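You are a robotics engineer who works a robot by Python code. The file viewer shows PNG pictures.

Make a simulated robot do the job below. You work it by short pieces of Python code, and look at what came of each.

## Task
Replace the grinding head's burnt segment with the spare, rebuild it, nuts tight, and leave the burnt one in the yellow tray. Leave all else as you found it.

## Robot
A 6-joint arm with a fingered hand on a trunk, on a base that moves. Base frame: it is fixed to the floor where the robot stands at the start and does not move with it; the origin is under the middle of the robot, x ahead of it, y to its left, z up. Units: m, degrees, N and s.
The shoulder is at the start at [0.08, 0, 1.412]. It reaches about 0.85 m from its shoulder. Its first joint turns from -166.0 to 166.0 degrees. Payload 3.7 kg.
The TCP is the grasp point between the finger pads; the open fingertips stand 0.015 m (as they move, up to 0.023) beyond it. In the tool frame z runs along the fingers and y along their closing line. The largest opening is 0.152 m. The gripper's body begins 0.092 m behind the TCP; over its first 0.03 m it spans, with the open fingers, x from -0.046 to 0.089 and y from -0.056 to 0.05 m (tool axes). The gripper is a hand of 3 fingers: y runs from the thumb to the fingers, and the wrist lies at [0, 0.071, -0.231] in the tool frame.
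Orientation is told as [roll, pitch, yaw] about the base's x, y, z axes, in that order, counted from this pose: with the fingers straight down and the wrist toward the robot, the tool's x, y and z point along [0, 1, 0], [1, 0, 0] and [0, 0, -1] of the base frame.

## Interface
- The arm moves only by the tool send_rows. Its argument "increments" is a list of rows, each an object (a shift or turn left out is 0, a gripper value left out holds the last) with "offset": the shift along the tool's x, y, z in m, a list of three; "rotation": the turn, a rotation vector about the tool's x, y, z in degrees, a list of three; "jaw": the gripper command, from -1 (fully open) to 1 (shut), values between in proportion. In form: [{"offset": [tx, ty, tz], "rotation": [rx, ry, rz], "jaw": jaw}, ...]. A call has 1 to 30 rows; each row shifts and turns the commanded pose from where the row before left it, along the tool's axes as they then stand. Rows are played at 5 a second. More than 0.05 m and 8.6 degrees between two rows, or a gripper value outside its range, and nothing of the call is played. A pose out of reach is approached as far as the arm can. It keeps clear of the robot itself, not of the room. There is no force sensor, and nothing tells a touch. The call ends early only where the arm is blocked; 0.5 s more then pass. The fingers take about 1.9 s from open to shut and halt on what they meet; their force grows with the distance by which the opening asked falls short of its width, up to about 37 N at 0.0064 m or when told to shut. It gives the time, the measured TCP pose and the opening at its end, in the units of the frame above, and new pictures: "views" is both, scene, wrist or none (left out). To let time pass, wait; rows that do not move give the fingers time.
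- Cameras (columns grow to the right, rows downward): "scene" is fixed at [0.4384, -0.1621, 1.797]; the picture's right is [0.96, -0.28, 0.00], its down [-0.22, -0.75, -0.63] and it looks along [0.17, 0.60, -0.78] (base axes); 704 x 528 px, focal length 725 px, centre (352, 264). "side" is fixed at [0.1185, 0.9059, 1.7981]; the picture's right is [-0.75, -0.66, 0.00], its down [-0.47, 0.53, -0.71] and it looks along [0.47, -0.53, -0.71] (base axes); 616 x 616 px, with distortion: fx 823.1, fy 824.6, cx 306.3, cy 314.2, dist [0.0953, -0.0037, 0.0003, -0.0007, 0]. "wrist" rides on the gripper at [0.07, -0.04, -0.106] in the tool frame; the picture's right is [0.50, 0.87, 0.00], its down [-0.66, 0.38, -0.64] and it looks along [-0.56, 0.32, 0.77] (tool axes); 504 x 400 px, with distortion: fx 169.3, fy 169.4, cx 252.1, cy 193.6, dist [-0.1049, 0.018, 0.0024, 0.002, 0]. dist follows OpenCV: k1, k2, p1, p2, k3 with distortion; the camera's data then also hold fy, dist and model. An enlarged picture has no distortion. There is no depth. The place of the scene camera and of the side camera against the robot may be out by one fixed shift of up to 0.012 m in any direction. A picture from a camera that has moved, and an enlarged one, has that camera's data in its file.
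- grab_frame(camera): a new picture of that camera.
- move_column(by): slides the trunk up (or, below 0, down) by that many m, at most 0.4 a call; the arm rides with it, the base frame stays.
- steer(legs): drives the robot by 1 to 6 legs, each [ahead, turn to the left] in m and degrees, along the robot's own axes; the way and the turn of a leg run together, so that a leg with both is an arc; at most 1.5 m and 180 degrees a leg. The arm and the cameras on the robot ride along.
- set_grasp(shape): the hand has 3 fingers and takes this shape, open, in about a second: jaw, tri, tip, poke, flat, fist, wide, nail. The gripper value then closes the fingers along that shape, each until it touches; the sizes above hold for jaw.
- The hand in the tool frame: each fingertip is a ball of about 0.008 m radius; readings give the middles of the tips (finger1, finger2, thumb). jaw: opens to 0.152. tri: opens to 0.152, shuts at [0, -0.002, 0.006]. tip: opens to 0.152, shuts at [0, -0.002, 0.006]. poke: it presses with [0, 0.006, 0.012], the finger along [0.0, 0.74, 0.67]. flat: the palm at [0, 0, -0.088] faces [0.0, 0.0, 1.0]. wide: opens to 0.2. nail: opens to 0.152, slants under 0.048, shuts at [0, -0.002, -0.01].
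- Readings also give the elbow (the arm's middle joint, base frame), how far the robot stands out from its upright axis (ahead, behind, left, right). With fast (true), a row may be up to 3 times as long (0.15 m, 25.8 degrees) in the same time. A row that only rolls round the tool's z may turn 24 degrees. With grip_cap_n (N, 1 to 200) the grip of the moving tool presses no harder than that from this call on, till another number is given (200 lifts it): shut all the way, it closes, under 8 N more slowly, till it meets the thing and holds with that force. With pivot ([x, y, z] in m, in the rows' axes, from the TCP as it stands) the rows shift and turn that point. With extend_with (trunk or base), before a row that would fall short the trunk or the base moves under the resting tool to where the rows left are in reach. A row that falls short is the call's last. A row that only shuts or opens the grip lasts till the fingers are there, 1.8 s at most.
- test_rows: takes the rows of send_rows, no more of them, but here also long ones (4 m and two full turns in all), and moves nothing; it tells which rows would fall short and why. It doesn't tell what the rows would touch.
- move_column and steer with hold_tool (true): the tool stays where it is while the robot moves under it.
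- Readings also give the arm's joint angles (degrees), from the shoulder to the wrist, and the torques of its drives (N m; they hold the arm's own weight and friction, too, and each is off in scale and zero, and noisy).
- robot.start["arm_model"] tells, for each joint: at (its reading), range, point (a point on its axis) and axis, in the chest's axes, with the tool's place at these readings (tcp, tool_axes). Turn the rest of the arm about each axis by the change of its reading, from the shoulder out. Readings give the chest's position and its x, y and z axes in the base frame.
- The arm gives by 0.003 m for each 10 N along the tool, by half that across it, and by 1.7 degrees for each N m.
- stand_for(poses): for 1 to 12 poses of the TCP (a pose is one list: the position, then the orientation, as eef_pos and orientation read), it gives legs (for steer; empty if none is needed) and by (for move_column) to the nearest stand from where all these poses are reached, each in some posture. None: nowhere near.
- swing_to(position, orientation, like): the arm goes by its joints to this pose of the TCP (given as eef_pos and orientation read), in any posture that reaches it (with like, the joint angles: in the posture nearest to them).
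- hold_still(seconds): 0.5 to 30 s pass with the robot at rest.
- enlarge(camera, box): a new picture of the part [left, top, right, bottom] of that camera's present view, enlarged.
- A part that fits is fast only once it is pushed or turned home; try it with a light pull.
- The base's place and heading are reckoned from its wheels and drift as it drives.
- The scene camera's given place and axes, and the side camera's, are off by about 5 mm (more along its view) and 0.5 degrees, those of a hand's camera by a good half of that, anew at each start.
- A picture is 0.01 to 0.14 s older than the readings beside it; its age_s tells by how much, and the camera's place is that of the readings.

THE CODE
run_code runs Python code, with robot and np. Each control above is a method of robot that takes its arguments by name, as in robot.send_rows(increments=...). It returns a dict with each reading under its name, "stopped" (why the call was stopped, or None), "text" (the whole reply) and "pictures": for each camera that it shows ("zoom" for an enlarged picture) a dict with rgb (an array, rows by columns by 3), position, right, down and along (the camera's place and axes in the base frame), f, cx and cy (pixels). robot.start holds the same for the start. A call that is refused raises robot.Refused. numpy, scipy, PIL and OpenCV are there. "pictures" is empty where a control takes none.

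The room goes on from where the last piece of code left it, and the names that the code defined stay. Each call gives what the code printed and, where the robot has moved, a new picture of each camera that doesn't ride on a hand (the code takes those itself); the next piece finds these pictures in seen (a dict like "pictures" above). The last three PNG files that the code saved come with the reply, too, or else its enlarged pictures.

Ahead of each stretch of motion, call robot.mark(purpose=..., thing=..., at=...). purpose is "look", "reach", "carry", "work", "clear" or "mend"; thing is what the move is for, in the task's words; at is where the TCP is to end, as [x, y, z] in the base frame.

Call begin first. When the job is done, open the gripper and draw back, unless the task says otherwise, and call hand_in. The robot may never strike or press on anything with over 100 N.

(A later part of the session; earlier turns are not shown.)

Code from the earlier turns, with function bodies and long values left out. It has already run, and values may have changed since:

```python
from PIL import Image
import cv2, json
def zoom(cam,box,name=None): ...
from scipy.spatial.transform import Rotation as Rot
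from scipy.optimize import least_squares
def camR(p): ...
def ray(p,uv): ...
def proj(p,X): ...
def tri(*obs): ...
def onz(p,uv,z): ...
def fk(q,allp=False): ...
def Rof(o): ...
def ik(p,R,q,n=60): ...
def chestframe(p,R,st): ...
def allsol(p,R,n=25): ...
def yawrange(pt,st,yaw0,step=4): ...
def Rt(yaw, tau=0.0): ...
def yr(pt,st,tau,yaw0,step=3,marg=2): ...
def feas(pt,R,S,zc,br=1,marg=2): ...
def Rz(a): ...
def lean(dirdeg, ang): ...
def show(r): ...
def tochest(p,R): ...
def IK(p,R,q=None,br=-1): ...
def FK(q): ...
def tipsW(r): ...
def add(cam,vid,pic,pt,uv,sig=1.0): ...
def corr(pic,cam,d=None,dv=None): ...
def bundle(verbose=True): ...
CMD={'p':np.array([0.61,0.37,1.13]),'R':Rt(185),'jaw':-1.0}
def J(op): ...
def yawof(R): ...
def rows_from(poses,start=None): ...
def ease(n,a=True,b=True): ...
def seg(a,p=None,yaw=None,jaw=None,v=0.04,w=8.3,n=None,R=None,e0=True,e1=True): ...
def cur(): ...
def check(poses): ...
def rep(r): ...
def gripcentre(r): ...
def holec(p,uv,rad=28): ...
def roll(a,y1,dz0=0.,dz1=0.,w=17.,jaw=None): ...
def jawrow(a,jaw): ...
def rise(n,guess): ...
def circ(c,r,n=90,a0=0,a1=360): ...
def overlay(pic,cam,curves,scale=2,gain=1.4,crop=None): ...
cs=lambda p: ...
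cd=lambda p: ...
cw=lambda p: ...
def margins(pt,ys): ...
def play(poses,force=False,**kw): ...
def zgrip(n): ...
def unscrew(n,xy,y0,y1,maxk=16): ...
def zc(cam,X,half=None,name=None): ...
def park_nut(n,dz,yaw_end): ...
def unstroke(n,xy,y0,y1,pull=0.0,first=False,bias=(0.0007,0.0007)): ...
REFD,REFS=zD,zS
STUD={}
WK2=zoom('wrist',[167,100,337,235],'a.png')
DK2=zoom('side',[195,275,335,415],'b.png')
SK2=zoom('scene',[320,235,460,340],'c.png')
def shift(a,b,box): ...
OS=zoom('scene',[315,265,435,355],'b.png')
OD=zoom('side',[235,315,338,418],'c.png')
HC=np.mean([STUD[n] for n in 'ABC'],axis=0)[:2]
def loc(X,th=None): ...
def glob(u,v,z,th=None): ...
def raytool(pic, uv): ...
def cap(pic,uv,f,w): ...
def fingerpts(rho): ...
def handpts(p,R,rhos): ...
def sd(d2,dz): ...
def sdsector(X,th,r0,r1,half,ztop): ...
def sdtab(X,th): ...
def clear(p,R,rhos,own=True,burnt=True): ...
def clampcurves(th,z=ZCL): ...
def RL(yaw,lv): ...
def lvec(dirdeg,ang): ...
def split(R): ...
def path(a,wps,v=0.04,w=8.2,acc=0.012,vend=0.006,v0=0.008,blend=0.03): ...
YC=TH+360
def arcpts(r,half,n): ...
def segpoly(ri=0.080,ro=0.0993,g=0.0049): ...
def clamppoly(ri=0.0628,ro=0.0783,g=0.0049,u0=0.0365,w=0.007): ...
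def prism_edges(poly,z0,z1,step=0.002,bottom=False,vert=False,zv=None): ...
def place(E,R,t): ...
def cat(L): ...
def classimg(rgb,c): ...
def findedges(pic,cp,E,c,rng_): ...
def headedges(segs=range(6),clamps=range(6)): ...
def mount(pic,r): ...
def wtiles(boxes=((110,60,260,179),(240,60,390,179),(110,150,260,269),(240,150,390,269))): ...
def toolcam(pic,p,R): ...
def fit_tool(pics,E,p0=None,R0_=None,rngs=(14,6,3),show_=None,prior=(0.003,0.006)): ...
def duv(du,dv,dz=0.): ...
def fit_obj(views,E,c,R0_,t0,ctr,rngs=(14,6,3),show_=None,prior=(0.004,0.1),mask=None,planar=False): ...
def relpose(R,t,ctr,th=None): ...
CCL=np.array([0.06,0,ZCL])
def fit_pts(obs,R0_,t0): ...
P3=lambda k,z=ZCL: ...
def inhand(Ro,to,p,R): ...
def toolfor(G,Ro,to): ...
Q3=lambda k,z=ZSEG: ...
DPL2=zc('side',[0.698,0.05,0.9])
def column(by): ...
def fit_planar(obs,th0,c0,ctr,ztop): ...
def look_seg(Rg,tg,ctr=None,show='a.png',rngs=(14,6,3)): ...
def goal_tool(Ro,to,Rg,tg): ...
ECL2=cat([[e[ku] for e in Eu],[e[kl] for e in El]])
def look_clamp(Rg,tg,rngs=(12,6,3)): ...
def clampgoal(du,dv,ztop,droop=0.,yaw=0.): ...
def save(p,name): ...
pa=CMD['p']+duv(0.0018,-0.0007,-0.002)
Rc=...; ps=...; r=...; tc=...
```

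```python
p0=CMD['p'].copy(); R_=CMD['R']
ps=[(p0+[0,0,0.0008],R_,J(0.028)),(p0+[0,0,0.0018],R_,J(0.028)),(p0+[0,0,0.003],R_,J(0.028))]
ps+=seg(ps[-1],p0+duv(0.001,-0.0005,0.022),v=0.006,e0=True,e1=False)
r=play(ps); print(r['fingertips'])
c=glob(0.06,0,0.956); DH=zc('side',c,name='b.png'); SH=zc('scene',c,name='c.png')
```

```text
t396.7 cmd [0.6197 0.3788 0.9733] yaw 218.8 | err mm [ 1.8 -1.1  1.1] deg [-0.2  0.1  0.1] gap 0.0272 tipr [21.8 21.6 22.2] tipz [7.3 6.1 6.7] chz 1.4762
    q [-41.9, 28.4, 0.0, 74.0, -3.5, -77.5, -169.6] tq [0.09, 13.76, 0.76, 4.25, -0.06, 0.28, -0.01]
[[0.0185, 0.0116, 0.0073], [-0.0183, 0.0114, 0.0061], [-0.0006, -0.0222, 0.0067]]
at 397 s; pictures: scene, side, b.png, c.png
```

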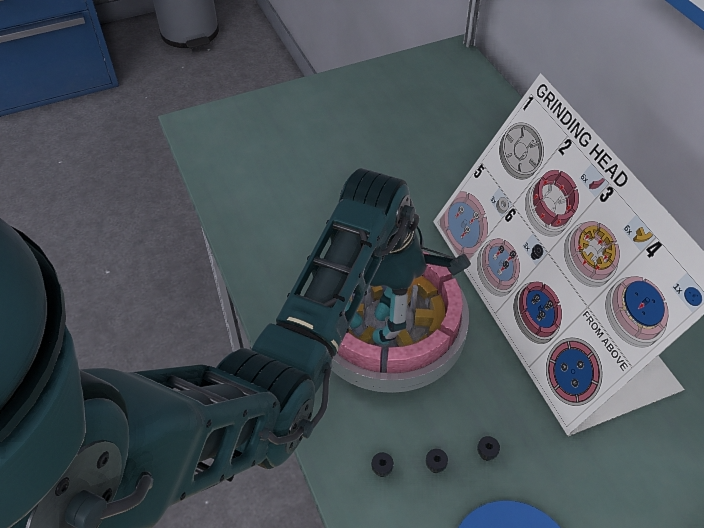

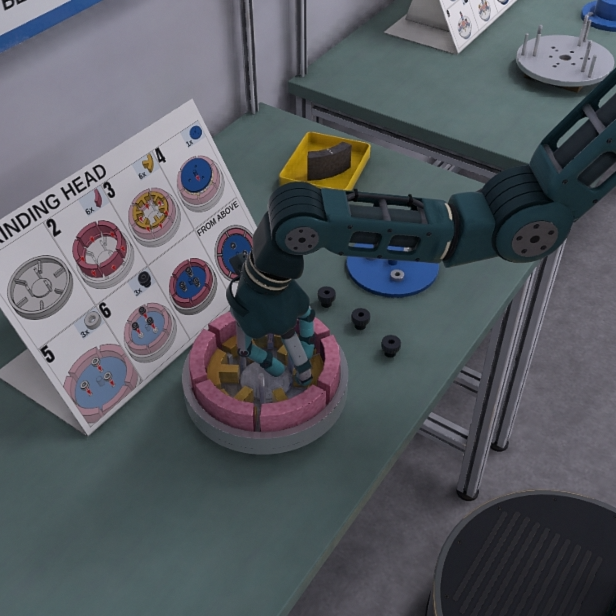

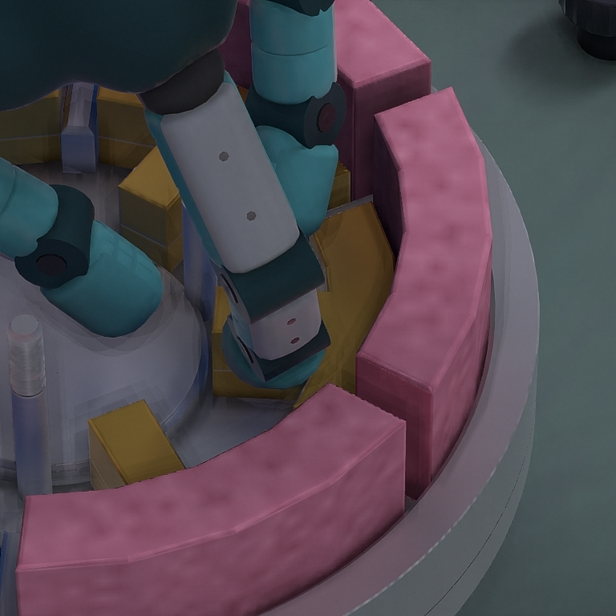

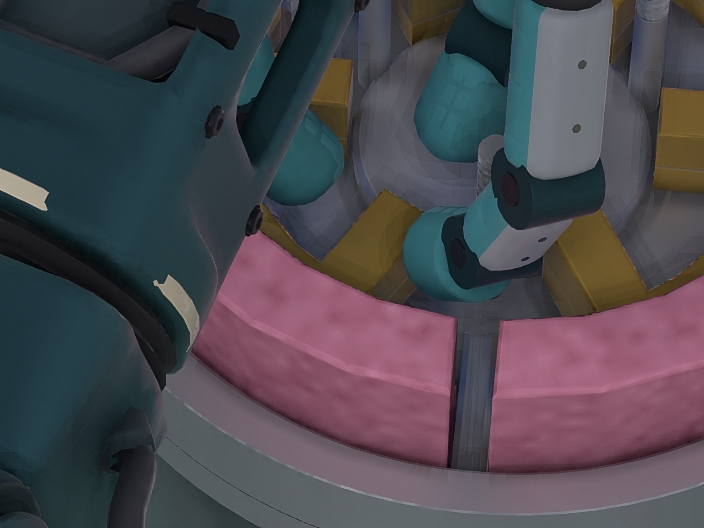

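```python
KP=np.array([0.6973,0.0493,0.9096])
robot.mark(purpose='reach',thing='blue plate on the table',at=[KP[0],KP[1],0.907])
ps=path(cur(),[(CMD['p']+duv(0.002,0,0.065),YC-2,None),([0.665,0.2,1.03],175,None,(0,0)),([KP[0],KP[1],0.985],142,J(0.028)),([KP[0],KP[1],0.931],140,None)],v=0.04,acc=0.01,v0=0.007,vend=0.005,blend=[0.02,0.06,0.035]); print(len(ps),check(ps))
r=play(ps)
Wz=zoom('wrist',[167,100,337,235],'c.png')
OS3=zoom('scene',[315,265,435,355]); OD3=zoom('side',[235,315,338,418])
Rc,tc=fit_obj([(OS3,cs(OS3)),(OD3,cd(OD3))],ECL2,'y',*clampgoal(0.001,0,0.9558),CCL,rngs=(8,5,3),show_='a.png'); print('now',relpose(Rc,tc,CCL))
Rc0,tc0=fit_obj([(OS,cs(OS)),(OD,cd(OD))],ECL2,'y',*clampgoal(0.0,0,0.9558),CCL,rngs=(8,5,3)); print('at first',relpose(Rc0,tc0,CCL))
save(np.hstack([OD['rgb'],OD3['rgb']]),'b.png')
print(proj(toolcam(Wz,CMD['p']+[0.0005,-0.0005,0.0015],CMD['R']),[KP]))
```

```text
16 (3.2, 0, array([ -42.,   28.,    0.,   75.,   -4.,  -79., -169.]))
t400.4 cmd [0.6973 0.0493 0.931 ] yaw 140.0 | err mm [ 2.2 -0.1  1. ] deg [-0.1  0.1  0.3] gap 0.027 tipr [21.8 21.6 22.2] tipz [7.3 6.1 6.7] chz 1.4762
    q [-5.0, 6.4, 0.0, 95.7, -31.3, -76.9, -128.0] tq [0.57, 8.21, 0.64, 4.04, -0.43, 0.45, 0.02]
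obj fit: n [18, 48] med|res| 0.29 dp mm [-0.46  0.63 -0.55] drot [-1.07 -1.18 -0.79] sd [0.09 0.14 0.18] [0.62 0.32 0.27]
now ('ctr(u,v,z)', array([ 61. ,  -0.8, 955.2]), 'rot about u,v,z', array([ 1.57,  0.28, -0.79]))
obj fit: n [18, 40] med|res| 0.45 dp mm [ 0.01 -0.04 -0.53] drot [-1.4  -1.14 -1.47] sd [0.1  0.18 0.19] [0.88 0.42 0.28]
at first ('ctr(u,v,z)', array([ 60. ,   0. , 955.3]), 'rot about u,v,z', array([ 1.81,  0.06, -1.47]))
[[259.7551 212.4032]]
at 400 s; pictures: scene, side, c.png, a.png, b.png
```

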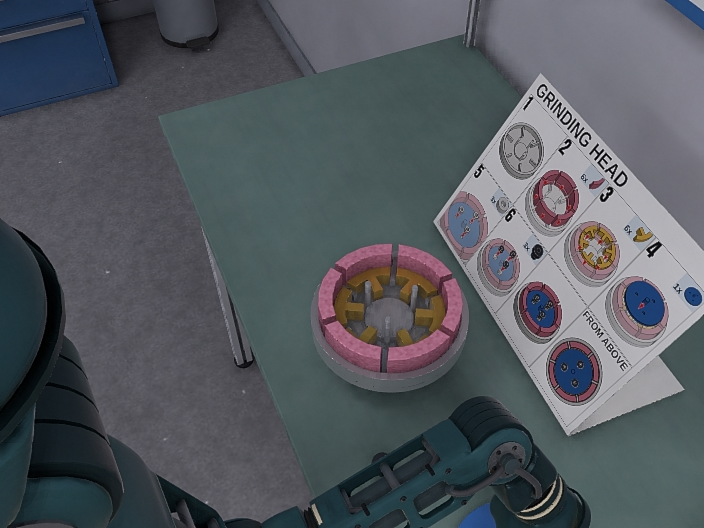

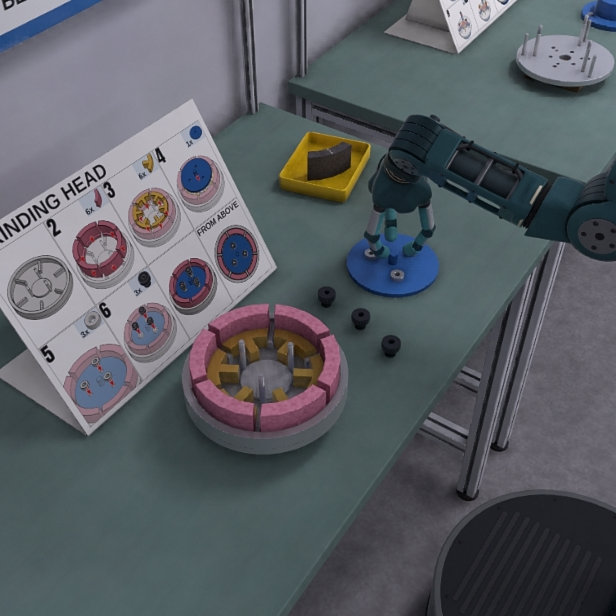

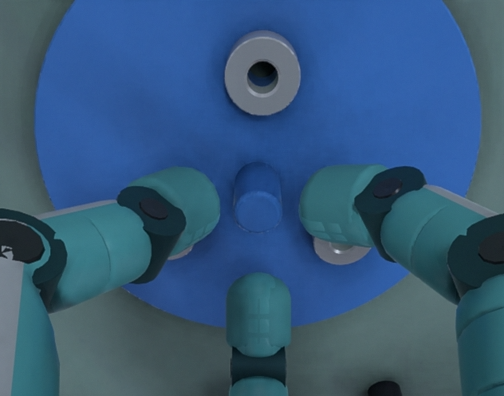

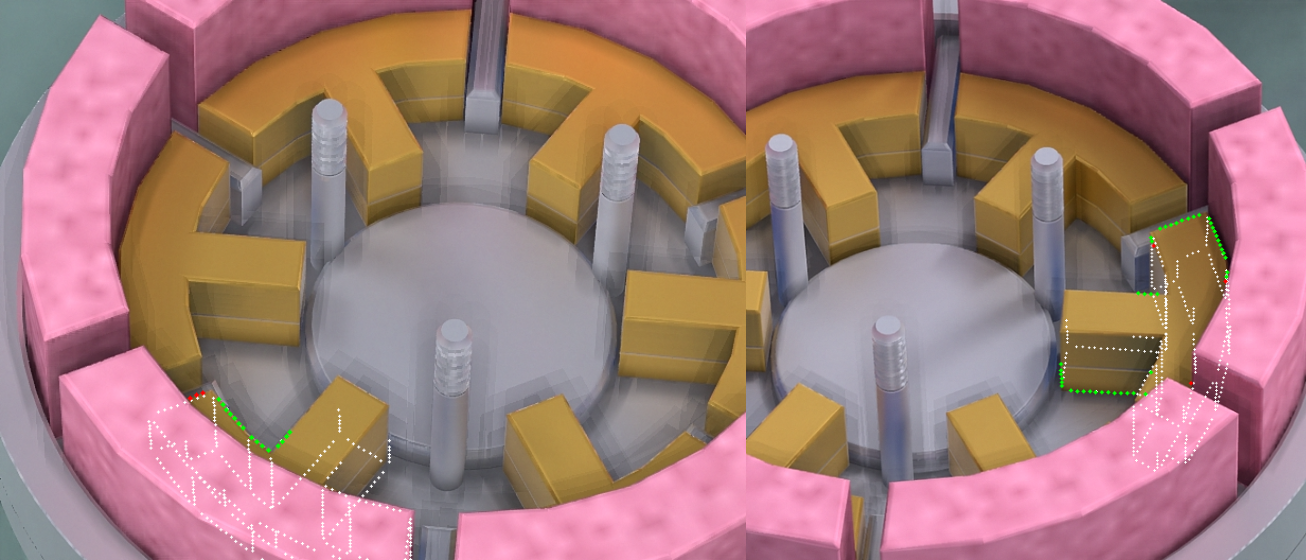

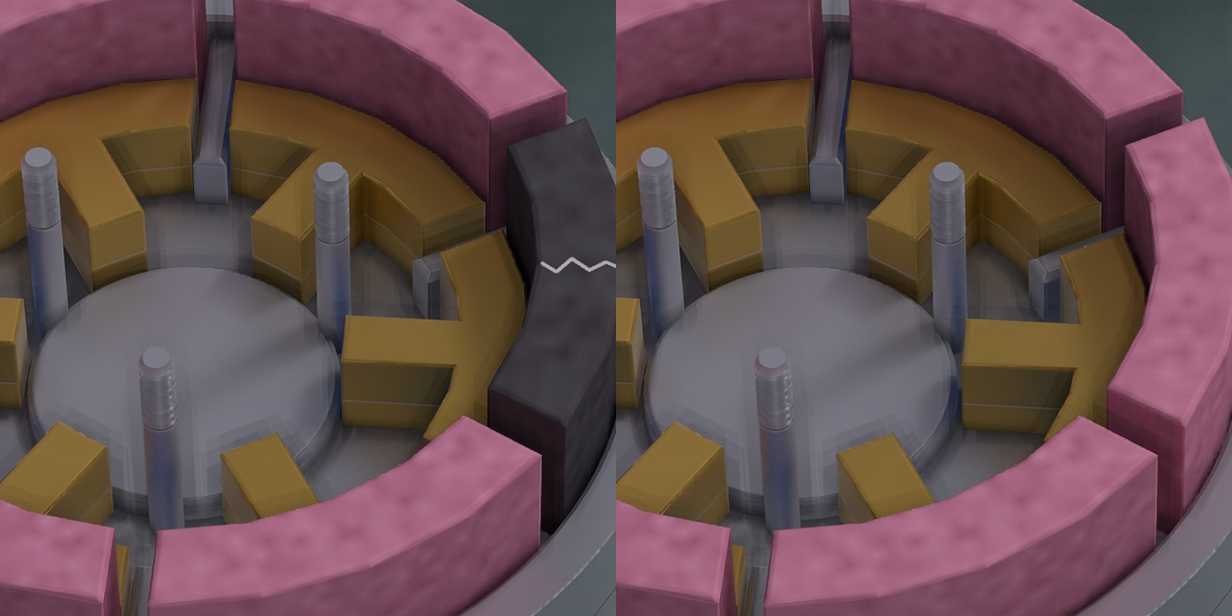

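```python
p1=np.array([KP[0]+0.0006,KP[1]+0.0005,0.9075])
ps=seg(cur(),p1,v=0.009); ps.append(ps[-1]); ps+=jawrow(ps[-1],J(0.019)); ps+=jawrow(ps[-1],J(0.005))
r=play(ps,grip_cap_n=200); print(gripcentre(r))
WK3=zoom('wrist',[167,100,337,235],'a.png'); D5=zc('side',[0.698,0.05,0.9],name='b.png'); print(shift(DPL2,D5,(315,380,385,455)))
```

```text
t402.7 cmd [0.6979 0.0498 0.9075] yaw 140.0 | err mm [ 0.8 -1.2  0. ] deg [-0.2  0.1  0.1] gap 0.0213 tipr [13.5 12.7 13.7] tipz [2.9 3.  2.9] chz 1.4762
    q [-5.1, 6.3, 0.0, 90.6, -32.1, -72.5, -125.1] tq [-0.33, 8.73, 0.32, 5.67, -0.53, 0.36, -0.01]
(array([0.6987, 0.048 , 0.9046]), np.float64(13.3), array([ 0.5, -0.4]))
[-0.52  0.11  0.88]
at 403 s; pictures: scene, side, a.png, b.png
```

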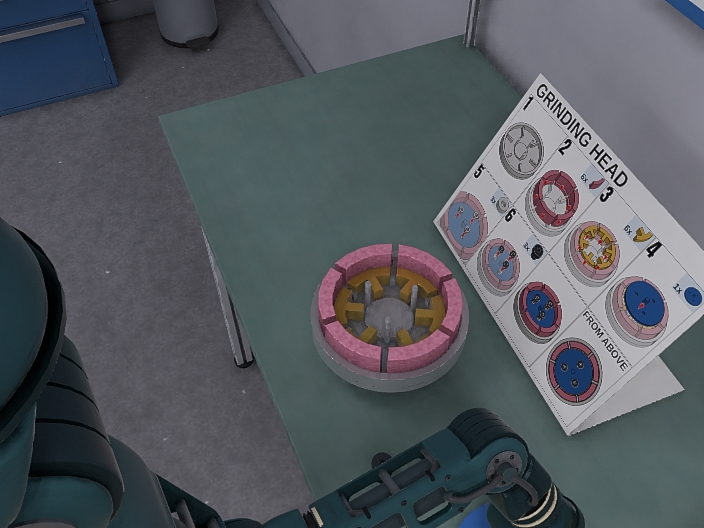

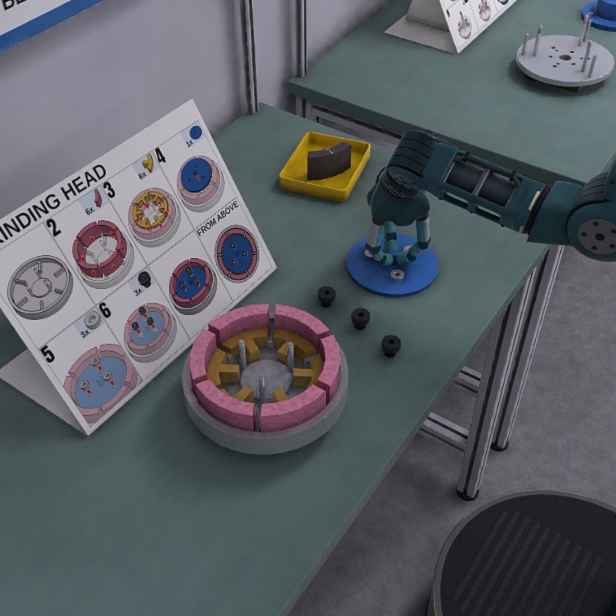

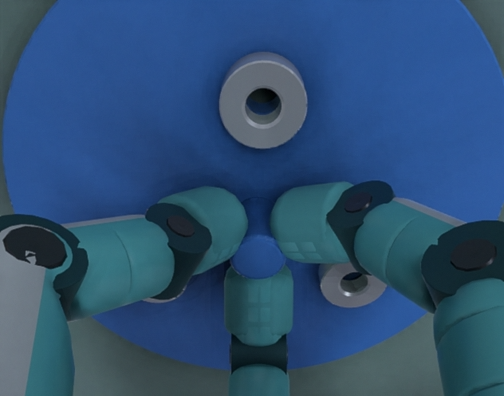

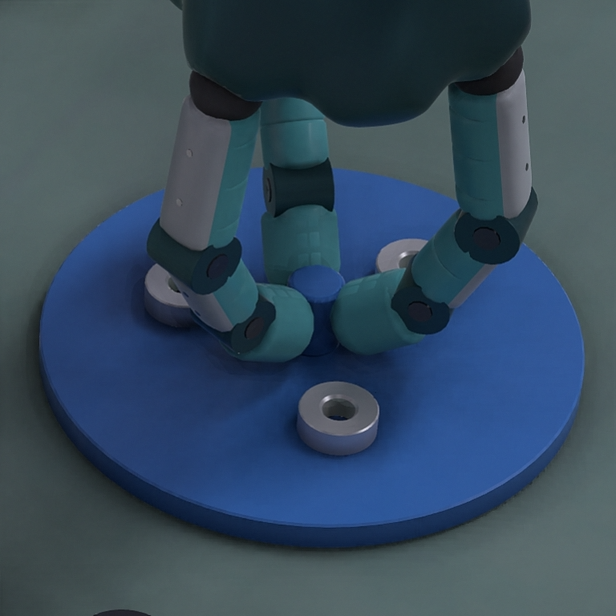

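```python
PH=np.array([0.6518,0.3992,1.0325])
robot.mark(purpose='carry',thing='blue plate with the washers onto the studs',at=[PH[0],PH[1],0.986])
ps=path(cur(),[([KP[0],KP[1],0.99],140,None),([0.685,0.17,1.034],137,None),(PH,128,None)],v=0.028,acc=0.006,v0=0.003,vend=0.003,blend=[0.035,0.05]); print(len(ps),check(ps))
r=play(ps); print(gripcentre(r))
WK4=zoom('wrist',[167,100,337,235],'a.png'); DK4=zoom('side',[195,275,335,415],'b.png'); SK4=zoom('scene',[320,235,460,340],'c.png')
print('side washer B',shift(DK2,DK4,(245,335,330,412)),'scene washer A',shift(SK2,SK4,(300,315,392,405)),'wrist',shift(WK2,WK4,(220,50,315,150)))
```

```text
21 (3.5, 15, array([ -43.,   32.,    0.,   79.,  -43., -112.,  -97.]))
t407.3 cmd [0.6518 0.3992 1.0325] yaw 128.0 | err mm [ 0.2  0.  -0.5] deg [-0.2 -0.1  0.3] gap 0.0213 tipr [13.5 11.2 13.7] tipz [2.9 3.3 2.9] chz 1.4762
    q [-48.9, 42.3, 0.0, 58.6, -40.8, -109.6, -83.5] tq [-0.17, 18.61, 0.76, 5.15, -0.76, -0.15, 0.01]
(array([0.6515, 0.3976, 1.029 ]), np.float64(12.9), array([ 1.4, -1. ]))
side washer B [ 4.67 -0.9   0.98] scene washer A [2.58 3.83 0.97] wrist [-7.77 -1.48  0.97]
at 407 s; pictures: scene, side, a.png, b.png, c.png
```

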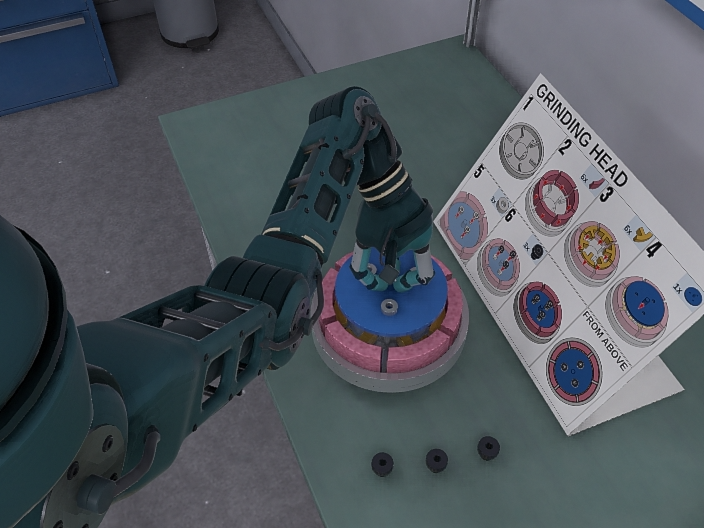

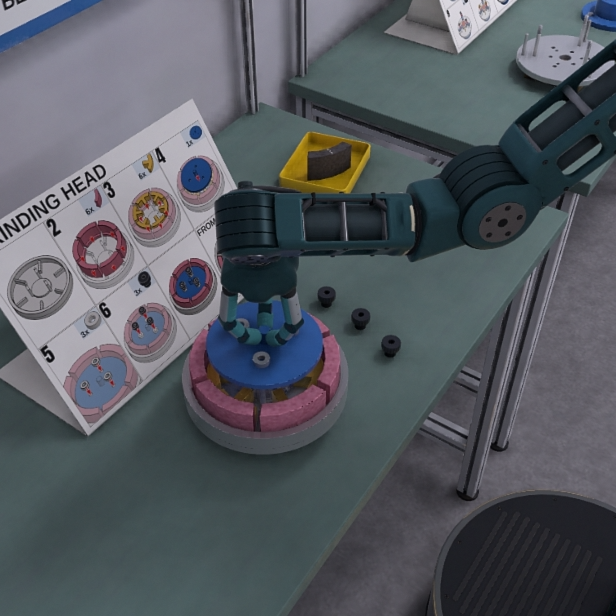

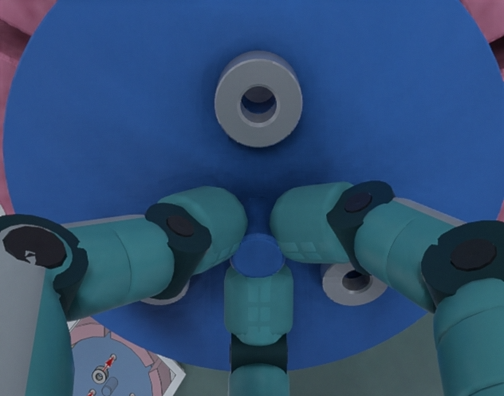

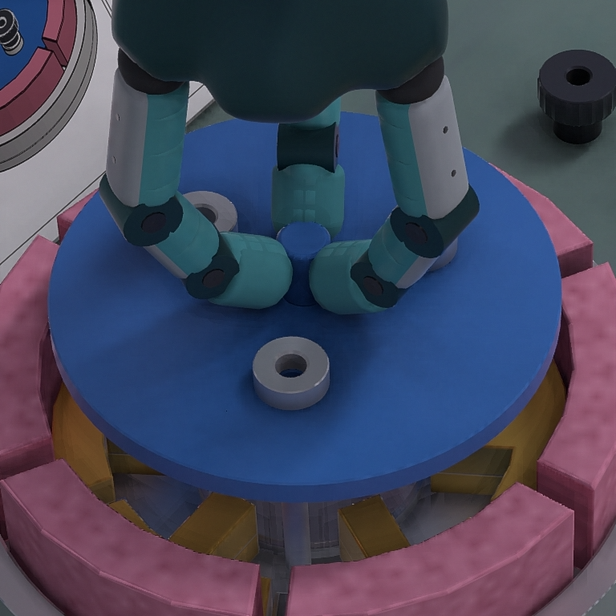

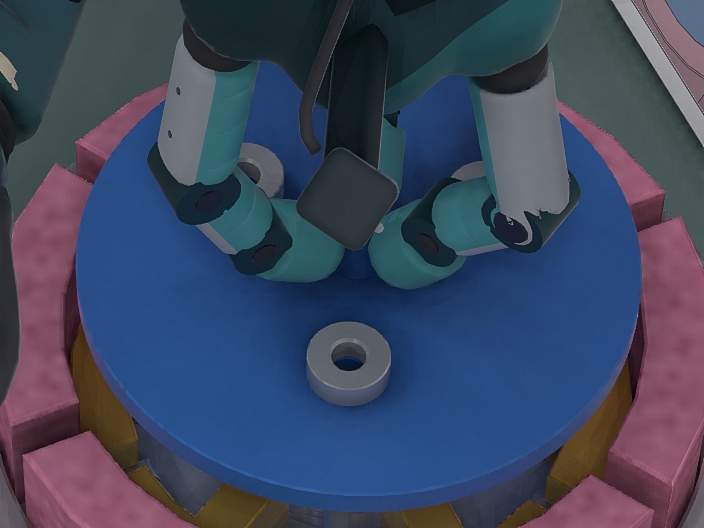

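```python
_classimg=classimg
def classimg(rgb,c):
    if c in 'bw':
        f=cv2.GaussianBlur(rgb.astype(np.float32),(0,0),0.7)+3; S=f.sum(2); b=np.clip(((f[...,2]-f[...,1])/S-0.07)/0.10,0,1)*np.clip(((f[...,2]-f[...,0])/S-0.08)/0.1,0,1)
        return b if c=='b' else 1-b
    return _classimg(rgb,c)
def ngon(r,n): a=np.linspace(0,2*np.pi,n,endpoint=False); return np.c_[r*np.cos(a),r*np.sin(a)]
def cyl_edges(r,z0,z1,n):
    a=np.linspace(0,2*np.pi,n,endpoint=False); N=np.c_[np.cos(a),np.sin(a),0*a]; T_=np.c_[-np.sin(a),np.cos(a),0*a]; up=np.tile([0,0,1.],(n,1))
    return [np.vstack([N*r+[0,0,z1],N*r+[0,0,z0]]),np.vstack([T_,T_]),np.vstack([N,N]),np.vstack([up,-up])]
EPL=cyl_edges(0.0748,0.9579,0.9655,200); CPLT=np.array([0,0,0.9577]); EWA=cyl_edges(0.0108,0.9658,0.9735,60)
def plate_state(views,dz,show=None):
    R,t=fit_obj(views,EPL,'b',np.eye(3),np.r_[HC,dz],CPLT,rngs=(10,5,3),show_=show,prior=(0.005,0.03)); c=R@CPLT+t
    rv=Rot.from_matrix(R).as_rotvec(); R=Rot.from_rotvec([rv[0],rv[1],0]).as_matrix(); t=c-R@CPLT
    print(' plate bottom centre off',np.round((c[:2]-HC)*1000,2),'z',round(c[2],4),'tilt',np.round(np.degrees(rv[:2]),2)); W={}
    for n in 'ABC':
        x=STUD[n][:2]-HC
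        for rg in (8,4,3):
            M=[]
            for pic,cp in views:
                f=findedges(pic,cp,place(EWA,R,t+R@np.r_[x,0]),'w',rg)
                if f: M.append((cp,EWA[0][[a[0] for a in f]],np.array([a[1] for a in f]),np.array([a[2] for a in f])))
            fun=lambda x:np.concatenate([((proj(cp,(X+np.r_[x,0])@R.T+t)-uv)*nn).sum(1) for cp,X,uv,nn in M]+[(x-STUD[n][:2]+HC)/0.004])
            s=least_squares(fun,x,x_scale=1e-3,loss='cauchy',f_scale=1.0 if rg<8 else 2.); x=s.x
        W[n]=(R@np.r_[x,0.9657]+t)[:2]; print('  washer',n,'off stud',np.round((W[n]-STUD[n][:2])*1000,2),'in plate r',round(np.hypot(*x)*1000,2),[len(m[1]) for m in M],round(np.median(abs(s.fun)),2))
    d=np.array([W[n]-STUD[n][:2] for n in 'ABC']); rr=np.array([STUD[n][:2]-HC for n in 'ABC'])
    print(' mean off',np.round(d.mean(0)*1000,2),'yaw',round(np.degrees(np.cross(rr,d).sum()/(rr**2).sum()),2)); return R,t,W
print('seated at first'); plate_state([(REFS,cs(REFS)),(REFD,cd(REFD))],0.)
print('lifted at first'); plate_state([(SK2,cs(SK2)),(DK2,cd(DK2))],0.047)
print('now'); Rp,tp,W=plate_state([(SK4,cs(SK4)),(DK4,cd(DK4))],0.047,'a.png')
```

```text
seated at first
obj fit: n [107, 73] med|res| 0.3 dp mm [0.78 0.22 0.14] drot [-0.33  0.72 -0.01] sd [0.09 0.24 0.08] [0.28 0.14 1.72]
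 plate bottom centre off [0.78 0.22] z 0.9578 tilt [-0.33  0.72]
  washer A off stud [-0.07 -0.37] in plate r 38.7 [38, 17] 0.61
  washer B off stud [-0.08 -0.31] in plate r 37.89 [46, 24] 0.5
  washer C off stud [0.2  0.14] in plate r 37.05 [42, 23] 0.38
 mean off [ 0.01 -0.18] yaw 0.23
lifted at first
obj fit: n [112, 140] med|res| 0.79 dp mm [ 0.41 -1.48  0.22] drot [-0.62 -1.68 -0.04] sd [0.07 0.07 0.1 ] [0.1  0.11 1.72]
 plate bottom centre off [ 0.41 -1.48] z 1.0049 tilt [-0.62 -1.68]
  washer A off stud [ 0.06 -0.03] in plate r 36.54 [57, 7] 0.31
  washer B off stud [ 1.72 -1.51] in plate r 36.74 [11, 48] 0.38
  washer C off stud [ 0.39 -1.26] in plate r 37.98 [9, 18] 0.4
 mean off [ 0.73 -0.93] yaw -0.85
now
obj fit: n [113, 146] med|res| 0.75 dp mm [ 0.26 -1.99 -0.04] drot [-0.09 -1.67 -0.04] sd [0.06 0.07 0.1 ] [0.09 0.1  1.72]
 plate bottom centre off [ 0.26 -1.99] z 1.0047 tilt [-0.09 -1.67]
  washer A off stud [ 0.46 -0.93] in plate r 36.6 [55, 10] 0.28
  washer B off stud [ 0.97 -2.59] in plate r 36.69 [10, 48] 0.36
  washer C off stud [ 0.13 -1.09] in plate r 37.98 [11, 19] 0.4
 mean off [ 0.52 -1.54] yaw 0.25
at 407 s; pictures: a.png
```

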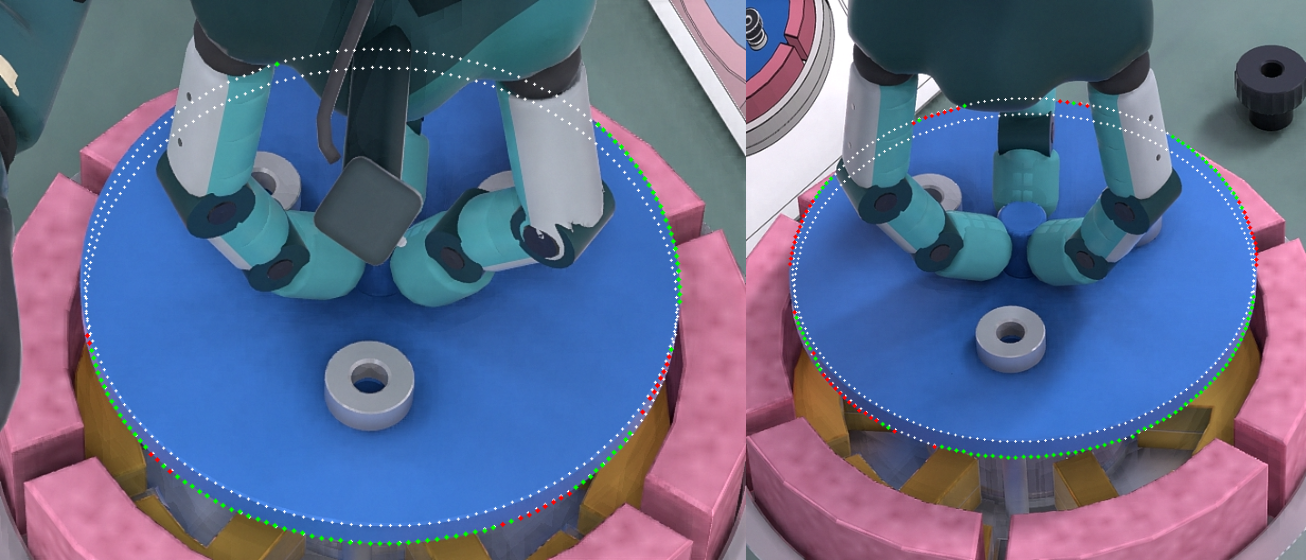

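```python
import io,contextlib
def quiet(f,*a,**k):
    b=io.StringIO()
    with contextlib.redirect_stdout(b): o=f(*a,**k)
    return o,b.getvalue()
for rad in (0.0748,0.0752,0.0755,0.0758):
    for zb in (0.9575,0.958,0.9585):
        E=cyl_edges(rad,zb,0.9655,200)
        print(rad,zb,quiet(fit_obj,[(SK4,cs(SK4)),(DK4,cd(DK4))],E,'b',np.eye(3),np.r_[HC,0.047],CPLT,rngs=(10,5,3),prior=(0.005,0.03))[1][:95])
```

```text
0.0748 0.9575 obj fit: n [114, 148] med|res| 0.69 dp mm [ 0.2  -1.86  0.21] drot [ 0.01 -1.45 -0.04] sd [0.07
0.0748 0.958 obj fit: n [112, 145] med|res| 0.76 dp mm [ 0.26 -2.   -0.11] drot [-0.1  -1.7  -0.04] sd [0.06
0.0748 0.9585 obj fit: n [112, 145] med|res| 0.84 dp mm [ 0.3  -2.2  -0.63] drot [-0.32 -1.67 -0.04] sd [0.07
0.0752 0.9575 obj fit: n [139, 146] med|res| 0.56 dp mm [-0.14 -1.36  0.68] drot [ 0.45 -0.81 -0.02] sd [0.05
0.0752 0.958 obj fit: n [138, 147] med|res| 0.67 dp mm [-0.08 -1.44  0.35] drot [ 0.36 -1.03 -0.02] sd [0.06
0.0752 0.9585 obj fit: n [126, 147] med|res| 0.57 dp mm [ 0.15 -1.71 -0.25] drot [ 0.06 -1.22 -0.03] sd [0.06
0.0755 0.9575 obj fit: n [132, 144] med|res| 0.42 dp mm [-0.08 -1.35  0.6 ] drot [ 0.44 -0.57 -3.05] sd [0.04
0.0755 0.958 obj fit: n [133, 146] med|res| 0.38 dp mm [-0.1  -1.35  0.36] drot [ 0.41 -0.66 -1.22] sd [0.04
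0.0755 0.9585 obj fit: n [136, 143] med|res| 0.45 dp mm [-0.14 -1.37  0.15] drot [ 0.37 -0.84  1.05] sd [0.04
0.0758 0.9575 obj fit: n [128, 140] med|res| 0.36 dp mm [-0.07 -1.35  0.59] drot [ 0.45 -0.55 -5.83] sd [0.04
0.0758 0.958 obj fit: n [130, 143] med|res| 0.39 dp mm [-0.1  -1.36  0.36] drot [ 0.43 -0.65 -5.02] sd [0.04
0.0758 0.9585 obj fit: n [129, 143] med|res| 0.42 dp mm [-0.11 -1.37  0.11] drot [ 0.4  -0.74 -4.12] sd [0.04
at 407 s; pictures: none, as the robot has not moved
```

```python
EPL=cyl_edges(0.0757,0.9577,0.9655,200)
def fit_plate(views,dz):
    x=np.array([0,0,dz,0,0.])
    def pose(x): R=Rot.from_rotvec([x[3],x[4],0]).as_matrix(); return R,np.r_[HC+x[:2],0.9577+x[2]]-R@CPLT
    for rg in (10,5,3):
        M=[]
        for pic,cp in views:
            f=findedges(pic,cp,place(EPL,*pose(x)),'b',rg)
            if f: M.append((cp,EPL[0][[a[0] for a in f]],np.array([a[1] for a in f]),np.array([a[2] for a in f])))
        def fun(x):
            R,t=pose(x); return np.concatenate([((proj(cp,X@R.T+t)-uv)*n).sum(1) for cp,X,uv,n in M]+[x[3:]/0.03])
        s=least_squares(fun,x,x_scale=[1e-3]*3+[1e-2]*2,loss='cauchy',f_scale=1. if rg<8 else 3.); x=s.x
    print(' n',[len(m[1]) for m in M],'res',round(np.median(abs(s.fun)),2)); return pose(x)
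def plate_state(views,dz):
    R,t=fit_plate(views,dz); c=R@CPLT+t; rv=Rot.from_matrix(R).as_rotvec()
    print(' plate bottom centre off',np.round((c[:2]-HC)*1000,2),'z',round(c[2],4),'tilt',np.round(np.degrees(rv[:2]),2)); W={}
    for n in 'ABC':
        x=STUD[n][:2]-HC
        for rg in (8,4,3):
            M=[]
            for pic,cp in views:
                f=findedges(pic,cp,place(EWA,R,t+R@np.r_[x,0]),'w',rg)
                if f: M.append((cp,EWA[0][[a[0] for a in f]],np.array([a[1] for a in f]),np.array([a[2] for a in f])))
            fun=lambda x:np.concatenate([((proj(cp,(X+np.r_[x,0])@R.T+t)-uv)*nn).sum(1) for cp,X,uv,nn in M]+[(x-STUD[n][:2]+HC)/0.004])
            s=least_squares(fun,x,x_scale=1e-3,loss='cauchy',f_scale=1.0 if rg<8 else 2.); x=s.x
        W[n]=(R@np.r_[x,0.9657]+t)[:2]; print('  washer',n,'off stud',np.round((W[n]-STUD[n][:2])*1000,2),'in plate r',round(np.hypot(*x)*1000,2),[len(m[1]) for m in M],round(np.median(abs(s.fun)),2))
    d=np.array([W[n]-STUD[n][:2] for n in 'ABC']); rr=np.array([STUD[n][:2]-HC for n in 'ABC'])
    yaw=np.degrees((rr[:,0]*d[:,1]-rr[:,1]*d[:,0]).sum()/(rr**2).sum())
    print(' mean off',np.round(d.mean(0)*1000,2),'yaw',round(yaw,2)); return R,t,d,yaw
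print('seated at first'); plate_state([(REFS,cs(REFS)),(REFD,cd(REFD))],0.)
print('lifted at first'); plate_state([(SK2,cs(SK2)),(DK2,cd(DK2))],0.047)
print('now'); Rp,tp,dW,yW=plate_state([(SK4,cs(SK4)),(DK4,cd(DK4))],0.047)
```

```text
seated at first
 n [107, 72] res 0.17
 plate bottom centre off [ 0.19 -0.38] z 0.9566 tilt [ 0.29 -0.16]
  washer A off stud [0.47 0.77] in plate r 36.52 [38, 11] 0.55
  washer B off stud [0.25 0.47] in plate r 38.4 [46, 29] 0.6
  washer C off stud [0.49 0.58] in plate r 38.2 [43, 22] 0.61
 mean off [0.4  0.61] yaw 0.09
lifted at first
 n [133, 142] res 0.6
 plate bottom centre off [ 0.19 -0.85] z 1.0053 tilt [-0.35 -0.21]
  washer A off stud [-0.15 -0.41] in plate r 37.51 [57, 6] 0.33
  washer B off stud [ 0.94 -0.81] in plate r 37.27 [14, 47] 0.22
  washer C off stud [ 0.83 -1.81] in plate r 38.29 [7, 18] 0.2
 mean off [ 0.54 -1.01] yaw -1.08
now
 n [130, 137] res 0.6
 plate bottom centre off [ 0.07 -1.3 ] z 1.005 tilt [ 0.23 -0.14]
  washer A off stud [ 0.25 -1.22] in plate r 37.56 [56, 9] 0.3
  washer B off stud [ 0.18 -1.9 ] in plate r 37.22 [15, 49] 0.19
  washer C off stud [ 0.75 -1.73] in plate r 38.38 [19] 0.1
 mean off [ 0.39 -1.62] yaw -0.05
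at 407 s; pictures: none, as the robot has not moved
```

```python
robot.mark(purpose='carry',thing='blue plate onto the studs',at=[0.6516,0.4006,0.985])
ps=seg(cur(),[0.6516,0.4006,1.0205],v=0.005)
print(len(ps),check(ps)); r=play(ps)
SK5=zoom('scene',[320,235,460,340],'sk5'); DK5=zoom('side',[195,275,335,415],'dk5')
o=plate_state([(SK5,cs(SK5)),(DK5,cd(DK5))],0.0355)
```

```text
4 (5.5, 0, array([ -49.,   42.,    0.,   58.,  -40., -110.,  -83.]))
t409.3 cmd [0.6516 0.4006 1.0205] yaw 128.0 | err mm [ 0.  -0.5 -0.2] deg [-0.2 -0.1  0.3] gap 0.0214 tipr [13.5 11.2 13.7] tipz [2.9 3.3 2.9] chz 1.4769
    q [-49.0, 42.3, 0.0, 56.0, -40.2, -107.8, -81.7] tq [-0.22, 18.76, 0.33, 5.04, -0.83, -0.26, 0.03]
Traceback (most recent call last):
  File "code112", line 4, in <module>
    SK5=zoom('scene',[320,235,460,340],'sk5'); DK5=zoom('side',[195,275,335,415],'dk5')
  File "code2", line 4, in zoom
    if name: save(p,name)
             ~~~~^^^^^^^^
  File "code100", line 6, in save
    Image.fromarray(a).save(name)
    ~~~~~~~~~~~~~~~~~~~~~~~^^^^^^
ValueError: unknown file extension:
at 409 s; pictures: scene, side, 475_zoom.png
```

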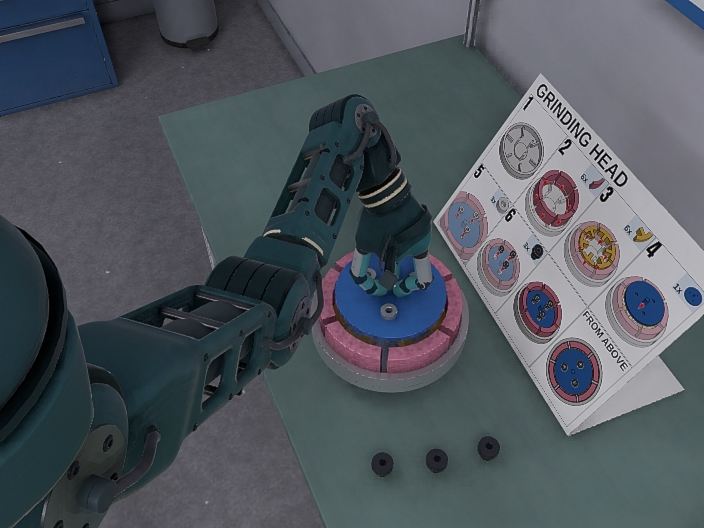

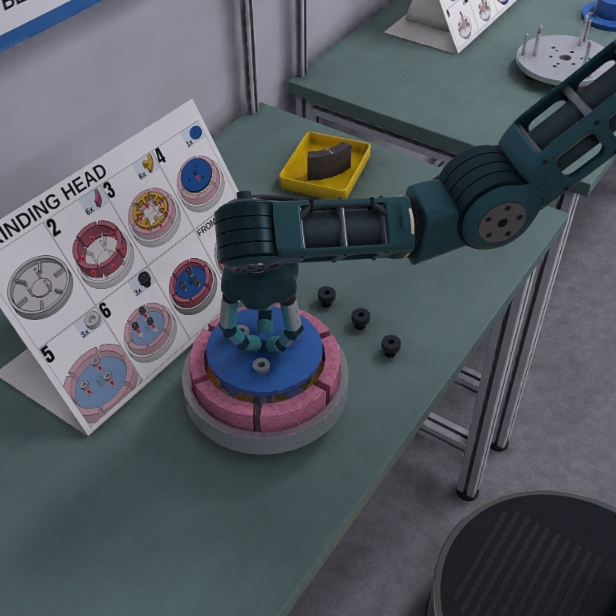

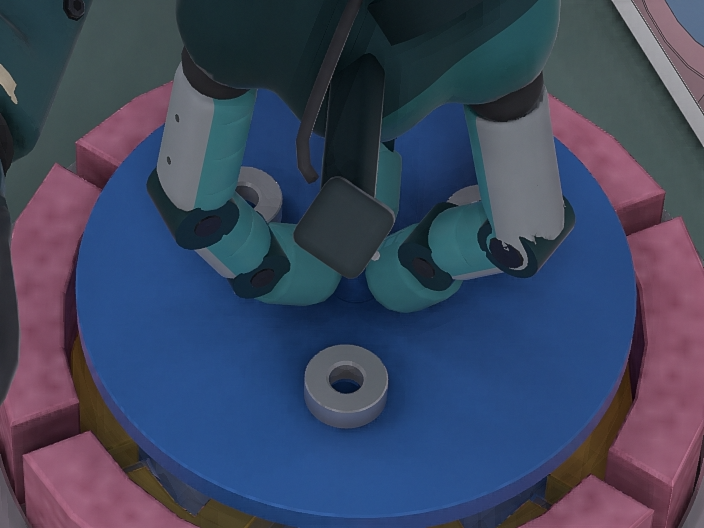

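```python
SK5=zoom('scene',[320,235,460,340],'sk5.png'); DK5=zoom('side',[195,275,335,415],'dk5.png')
o=plate_state([(SK5,cs(SK5)),(DK5,cd(DK5))],0.0355)
```

```text
n [92, 119] res 0.58
 plate bottom centre off [ 0.04 -0.51] z 0.9935 tilt [0.38 0.03]
  washer A off stud [ 0.28 -0.27] in plate r 37.38 [58, 9] 0.29
  washer B off stud [ 0.09 -1.02] in plate r 37.36 [15, 49] 0.21
  washer C off stud [ 0.78 -0.91] in plate r 38.42 [19] 0.09
 mean off [ 0.38 -0.73] yaw -0.05
at 409 s; pictures: sk5.png, dk5.png
```

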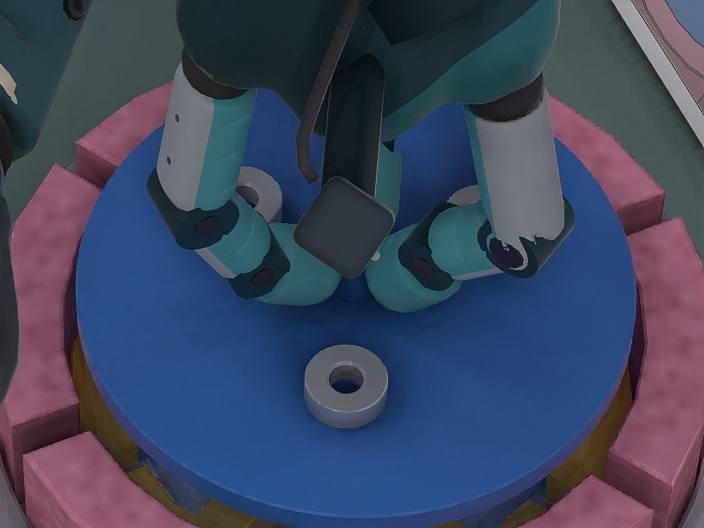

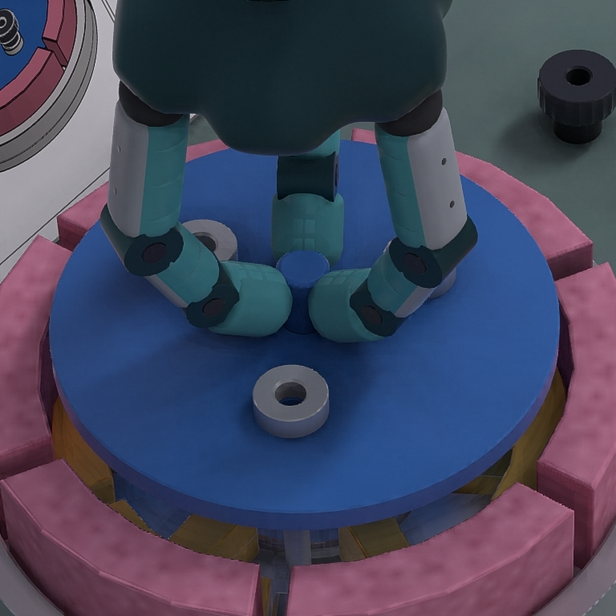

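```python
ps=[(np.array([0.6514,0.4012,z]),Rt(128),CMD['jaw']) for z in (1.0190,1.0170,1.0150,1.0130)]
r=play(ps)
SK6=zoom('scene',[320,235,460,340],'sk6.png'); DK6=zoom('side',[195,275,335,415],'dk6.png')
o=plate_state([(SK6,cs(SK6)),(DK6,cd(DK6))],0.028)
```

```text
t410.6 cmd [0.6514 0.4012 1.013 ] yaw 128.0 | err mm [ 1.2 -0.6 -0.2] deg [-0.2 -0.1  0.3] gap 0.0213 tipr [13.5 11.2 13.7] tipz [2.9 3.3 2.9] chz 1.4769
    q [-48.9, 42.5, 0.0, 54.0, -39.9, -106.4, -80.5] tq [-0.06, 19.22, 0.36, 4.51, -0.9, -0.38, -0.07]
 n [102, 118] res 0.53
 plate bottom centre off [ 0.79 -0.12] z 0.9861 tilt [0.29 0.04]
  washer A off stud [ 1.11 -0.2 ] in plate r 37.66 [56, 8] 0.27
  washer B off stud [ 0.95 -0.66] in plate r 37.26 [15, 47] 0.29
  washer C off stud [ 1.48 -0.6 ] in plate r 38.36 [2, 20] 0.12
 mean off [ 1.18 -0.48] yaw -0.02
at 411 s; pictures: scene, side, sk6.png, dk6.png
```

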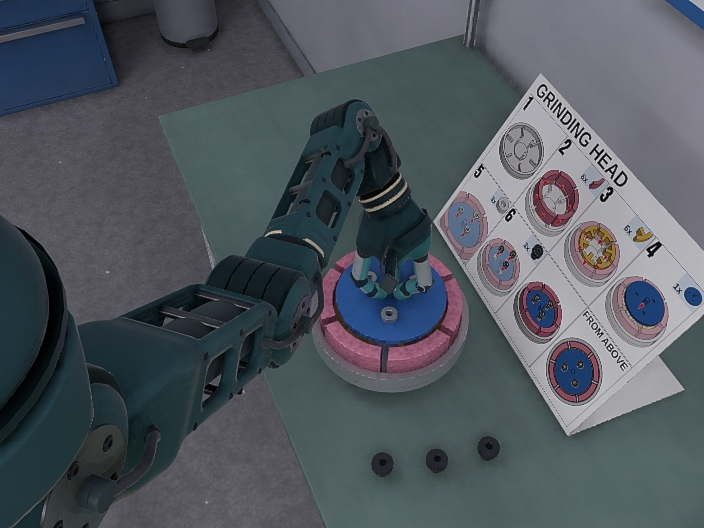

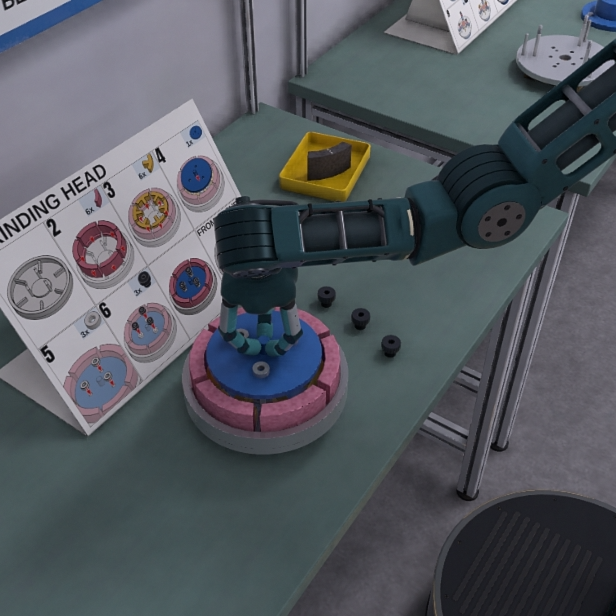

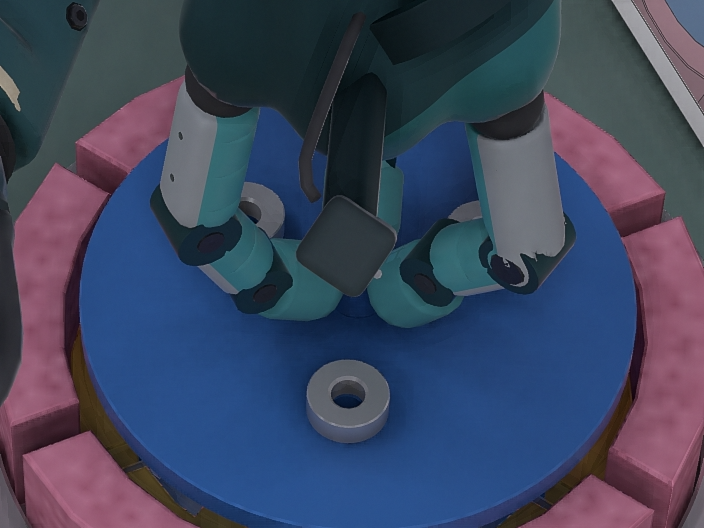

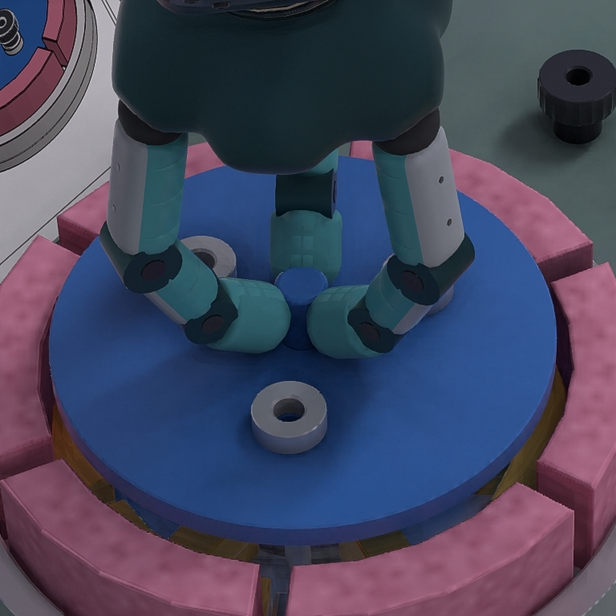

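```python
ps=[(np.array([0.6504,0.4016,z]),Rt(128),CMD['jaw']) for z in (1.0120,1.0100)]
r=play(ps)
SK7=zoom('scene',[320,235,460,340],'sk7.png'); DK7=zoom('side',[195,275,335,415],'dk7.png')
o=plate_state([(SK7,cs(SK7)),(DK7,cd(DK7))],0.025)
```

```text
t411.5 cmd [0.6504 0.4016 1.01  ] yaw 128.0 | err mm [ 1.5 -0.8  0.7] deg [-0.  -0.1  0.3] gap 0.0213 tipr [13.5 11.2 13.7] tipz [2.9 3.3 2.9] chz 1.4769
    q [-49.1, 42.5, 0.0, 53.4, -39.7, -105.9, -80.0] tq [-0.62, 18.46, 0.62, 4.86, -0.83, -0.34, 0.0]
 n [106, 120] res 0.44
 plate bottom centre off [-0.08  0.6 ] z 0.9832 tilt [0.34 0.01]
  washer A off stud [0.25 0.61] in plate r 37.56 [56, 12] 0.31
  washer B off stud [-0.1   0.21] in plate r 37.48 [15, 49] 0.24
  washer C off stud [0.52 0.47] in plate r 38.33 [10, 20] 0.32
 mean off [0.22 0.43] yaw 0.17
at 412 s; pictures: scene, side, sk7.png, dk7.png
```

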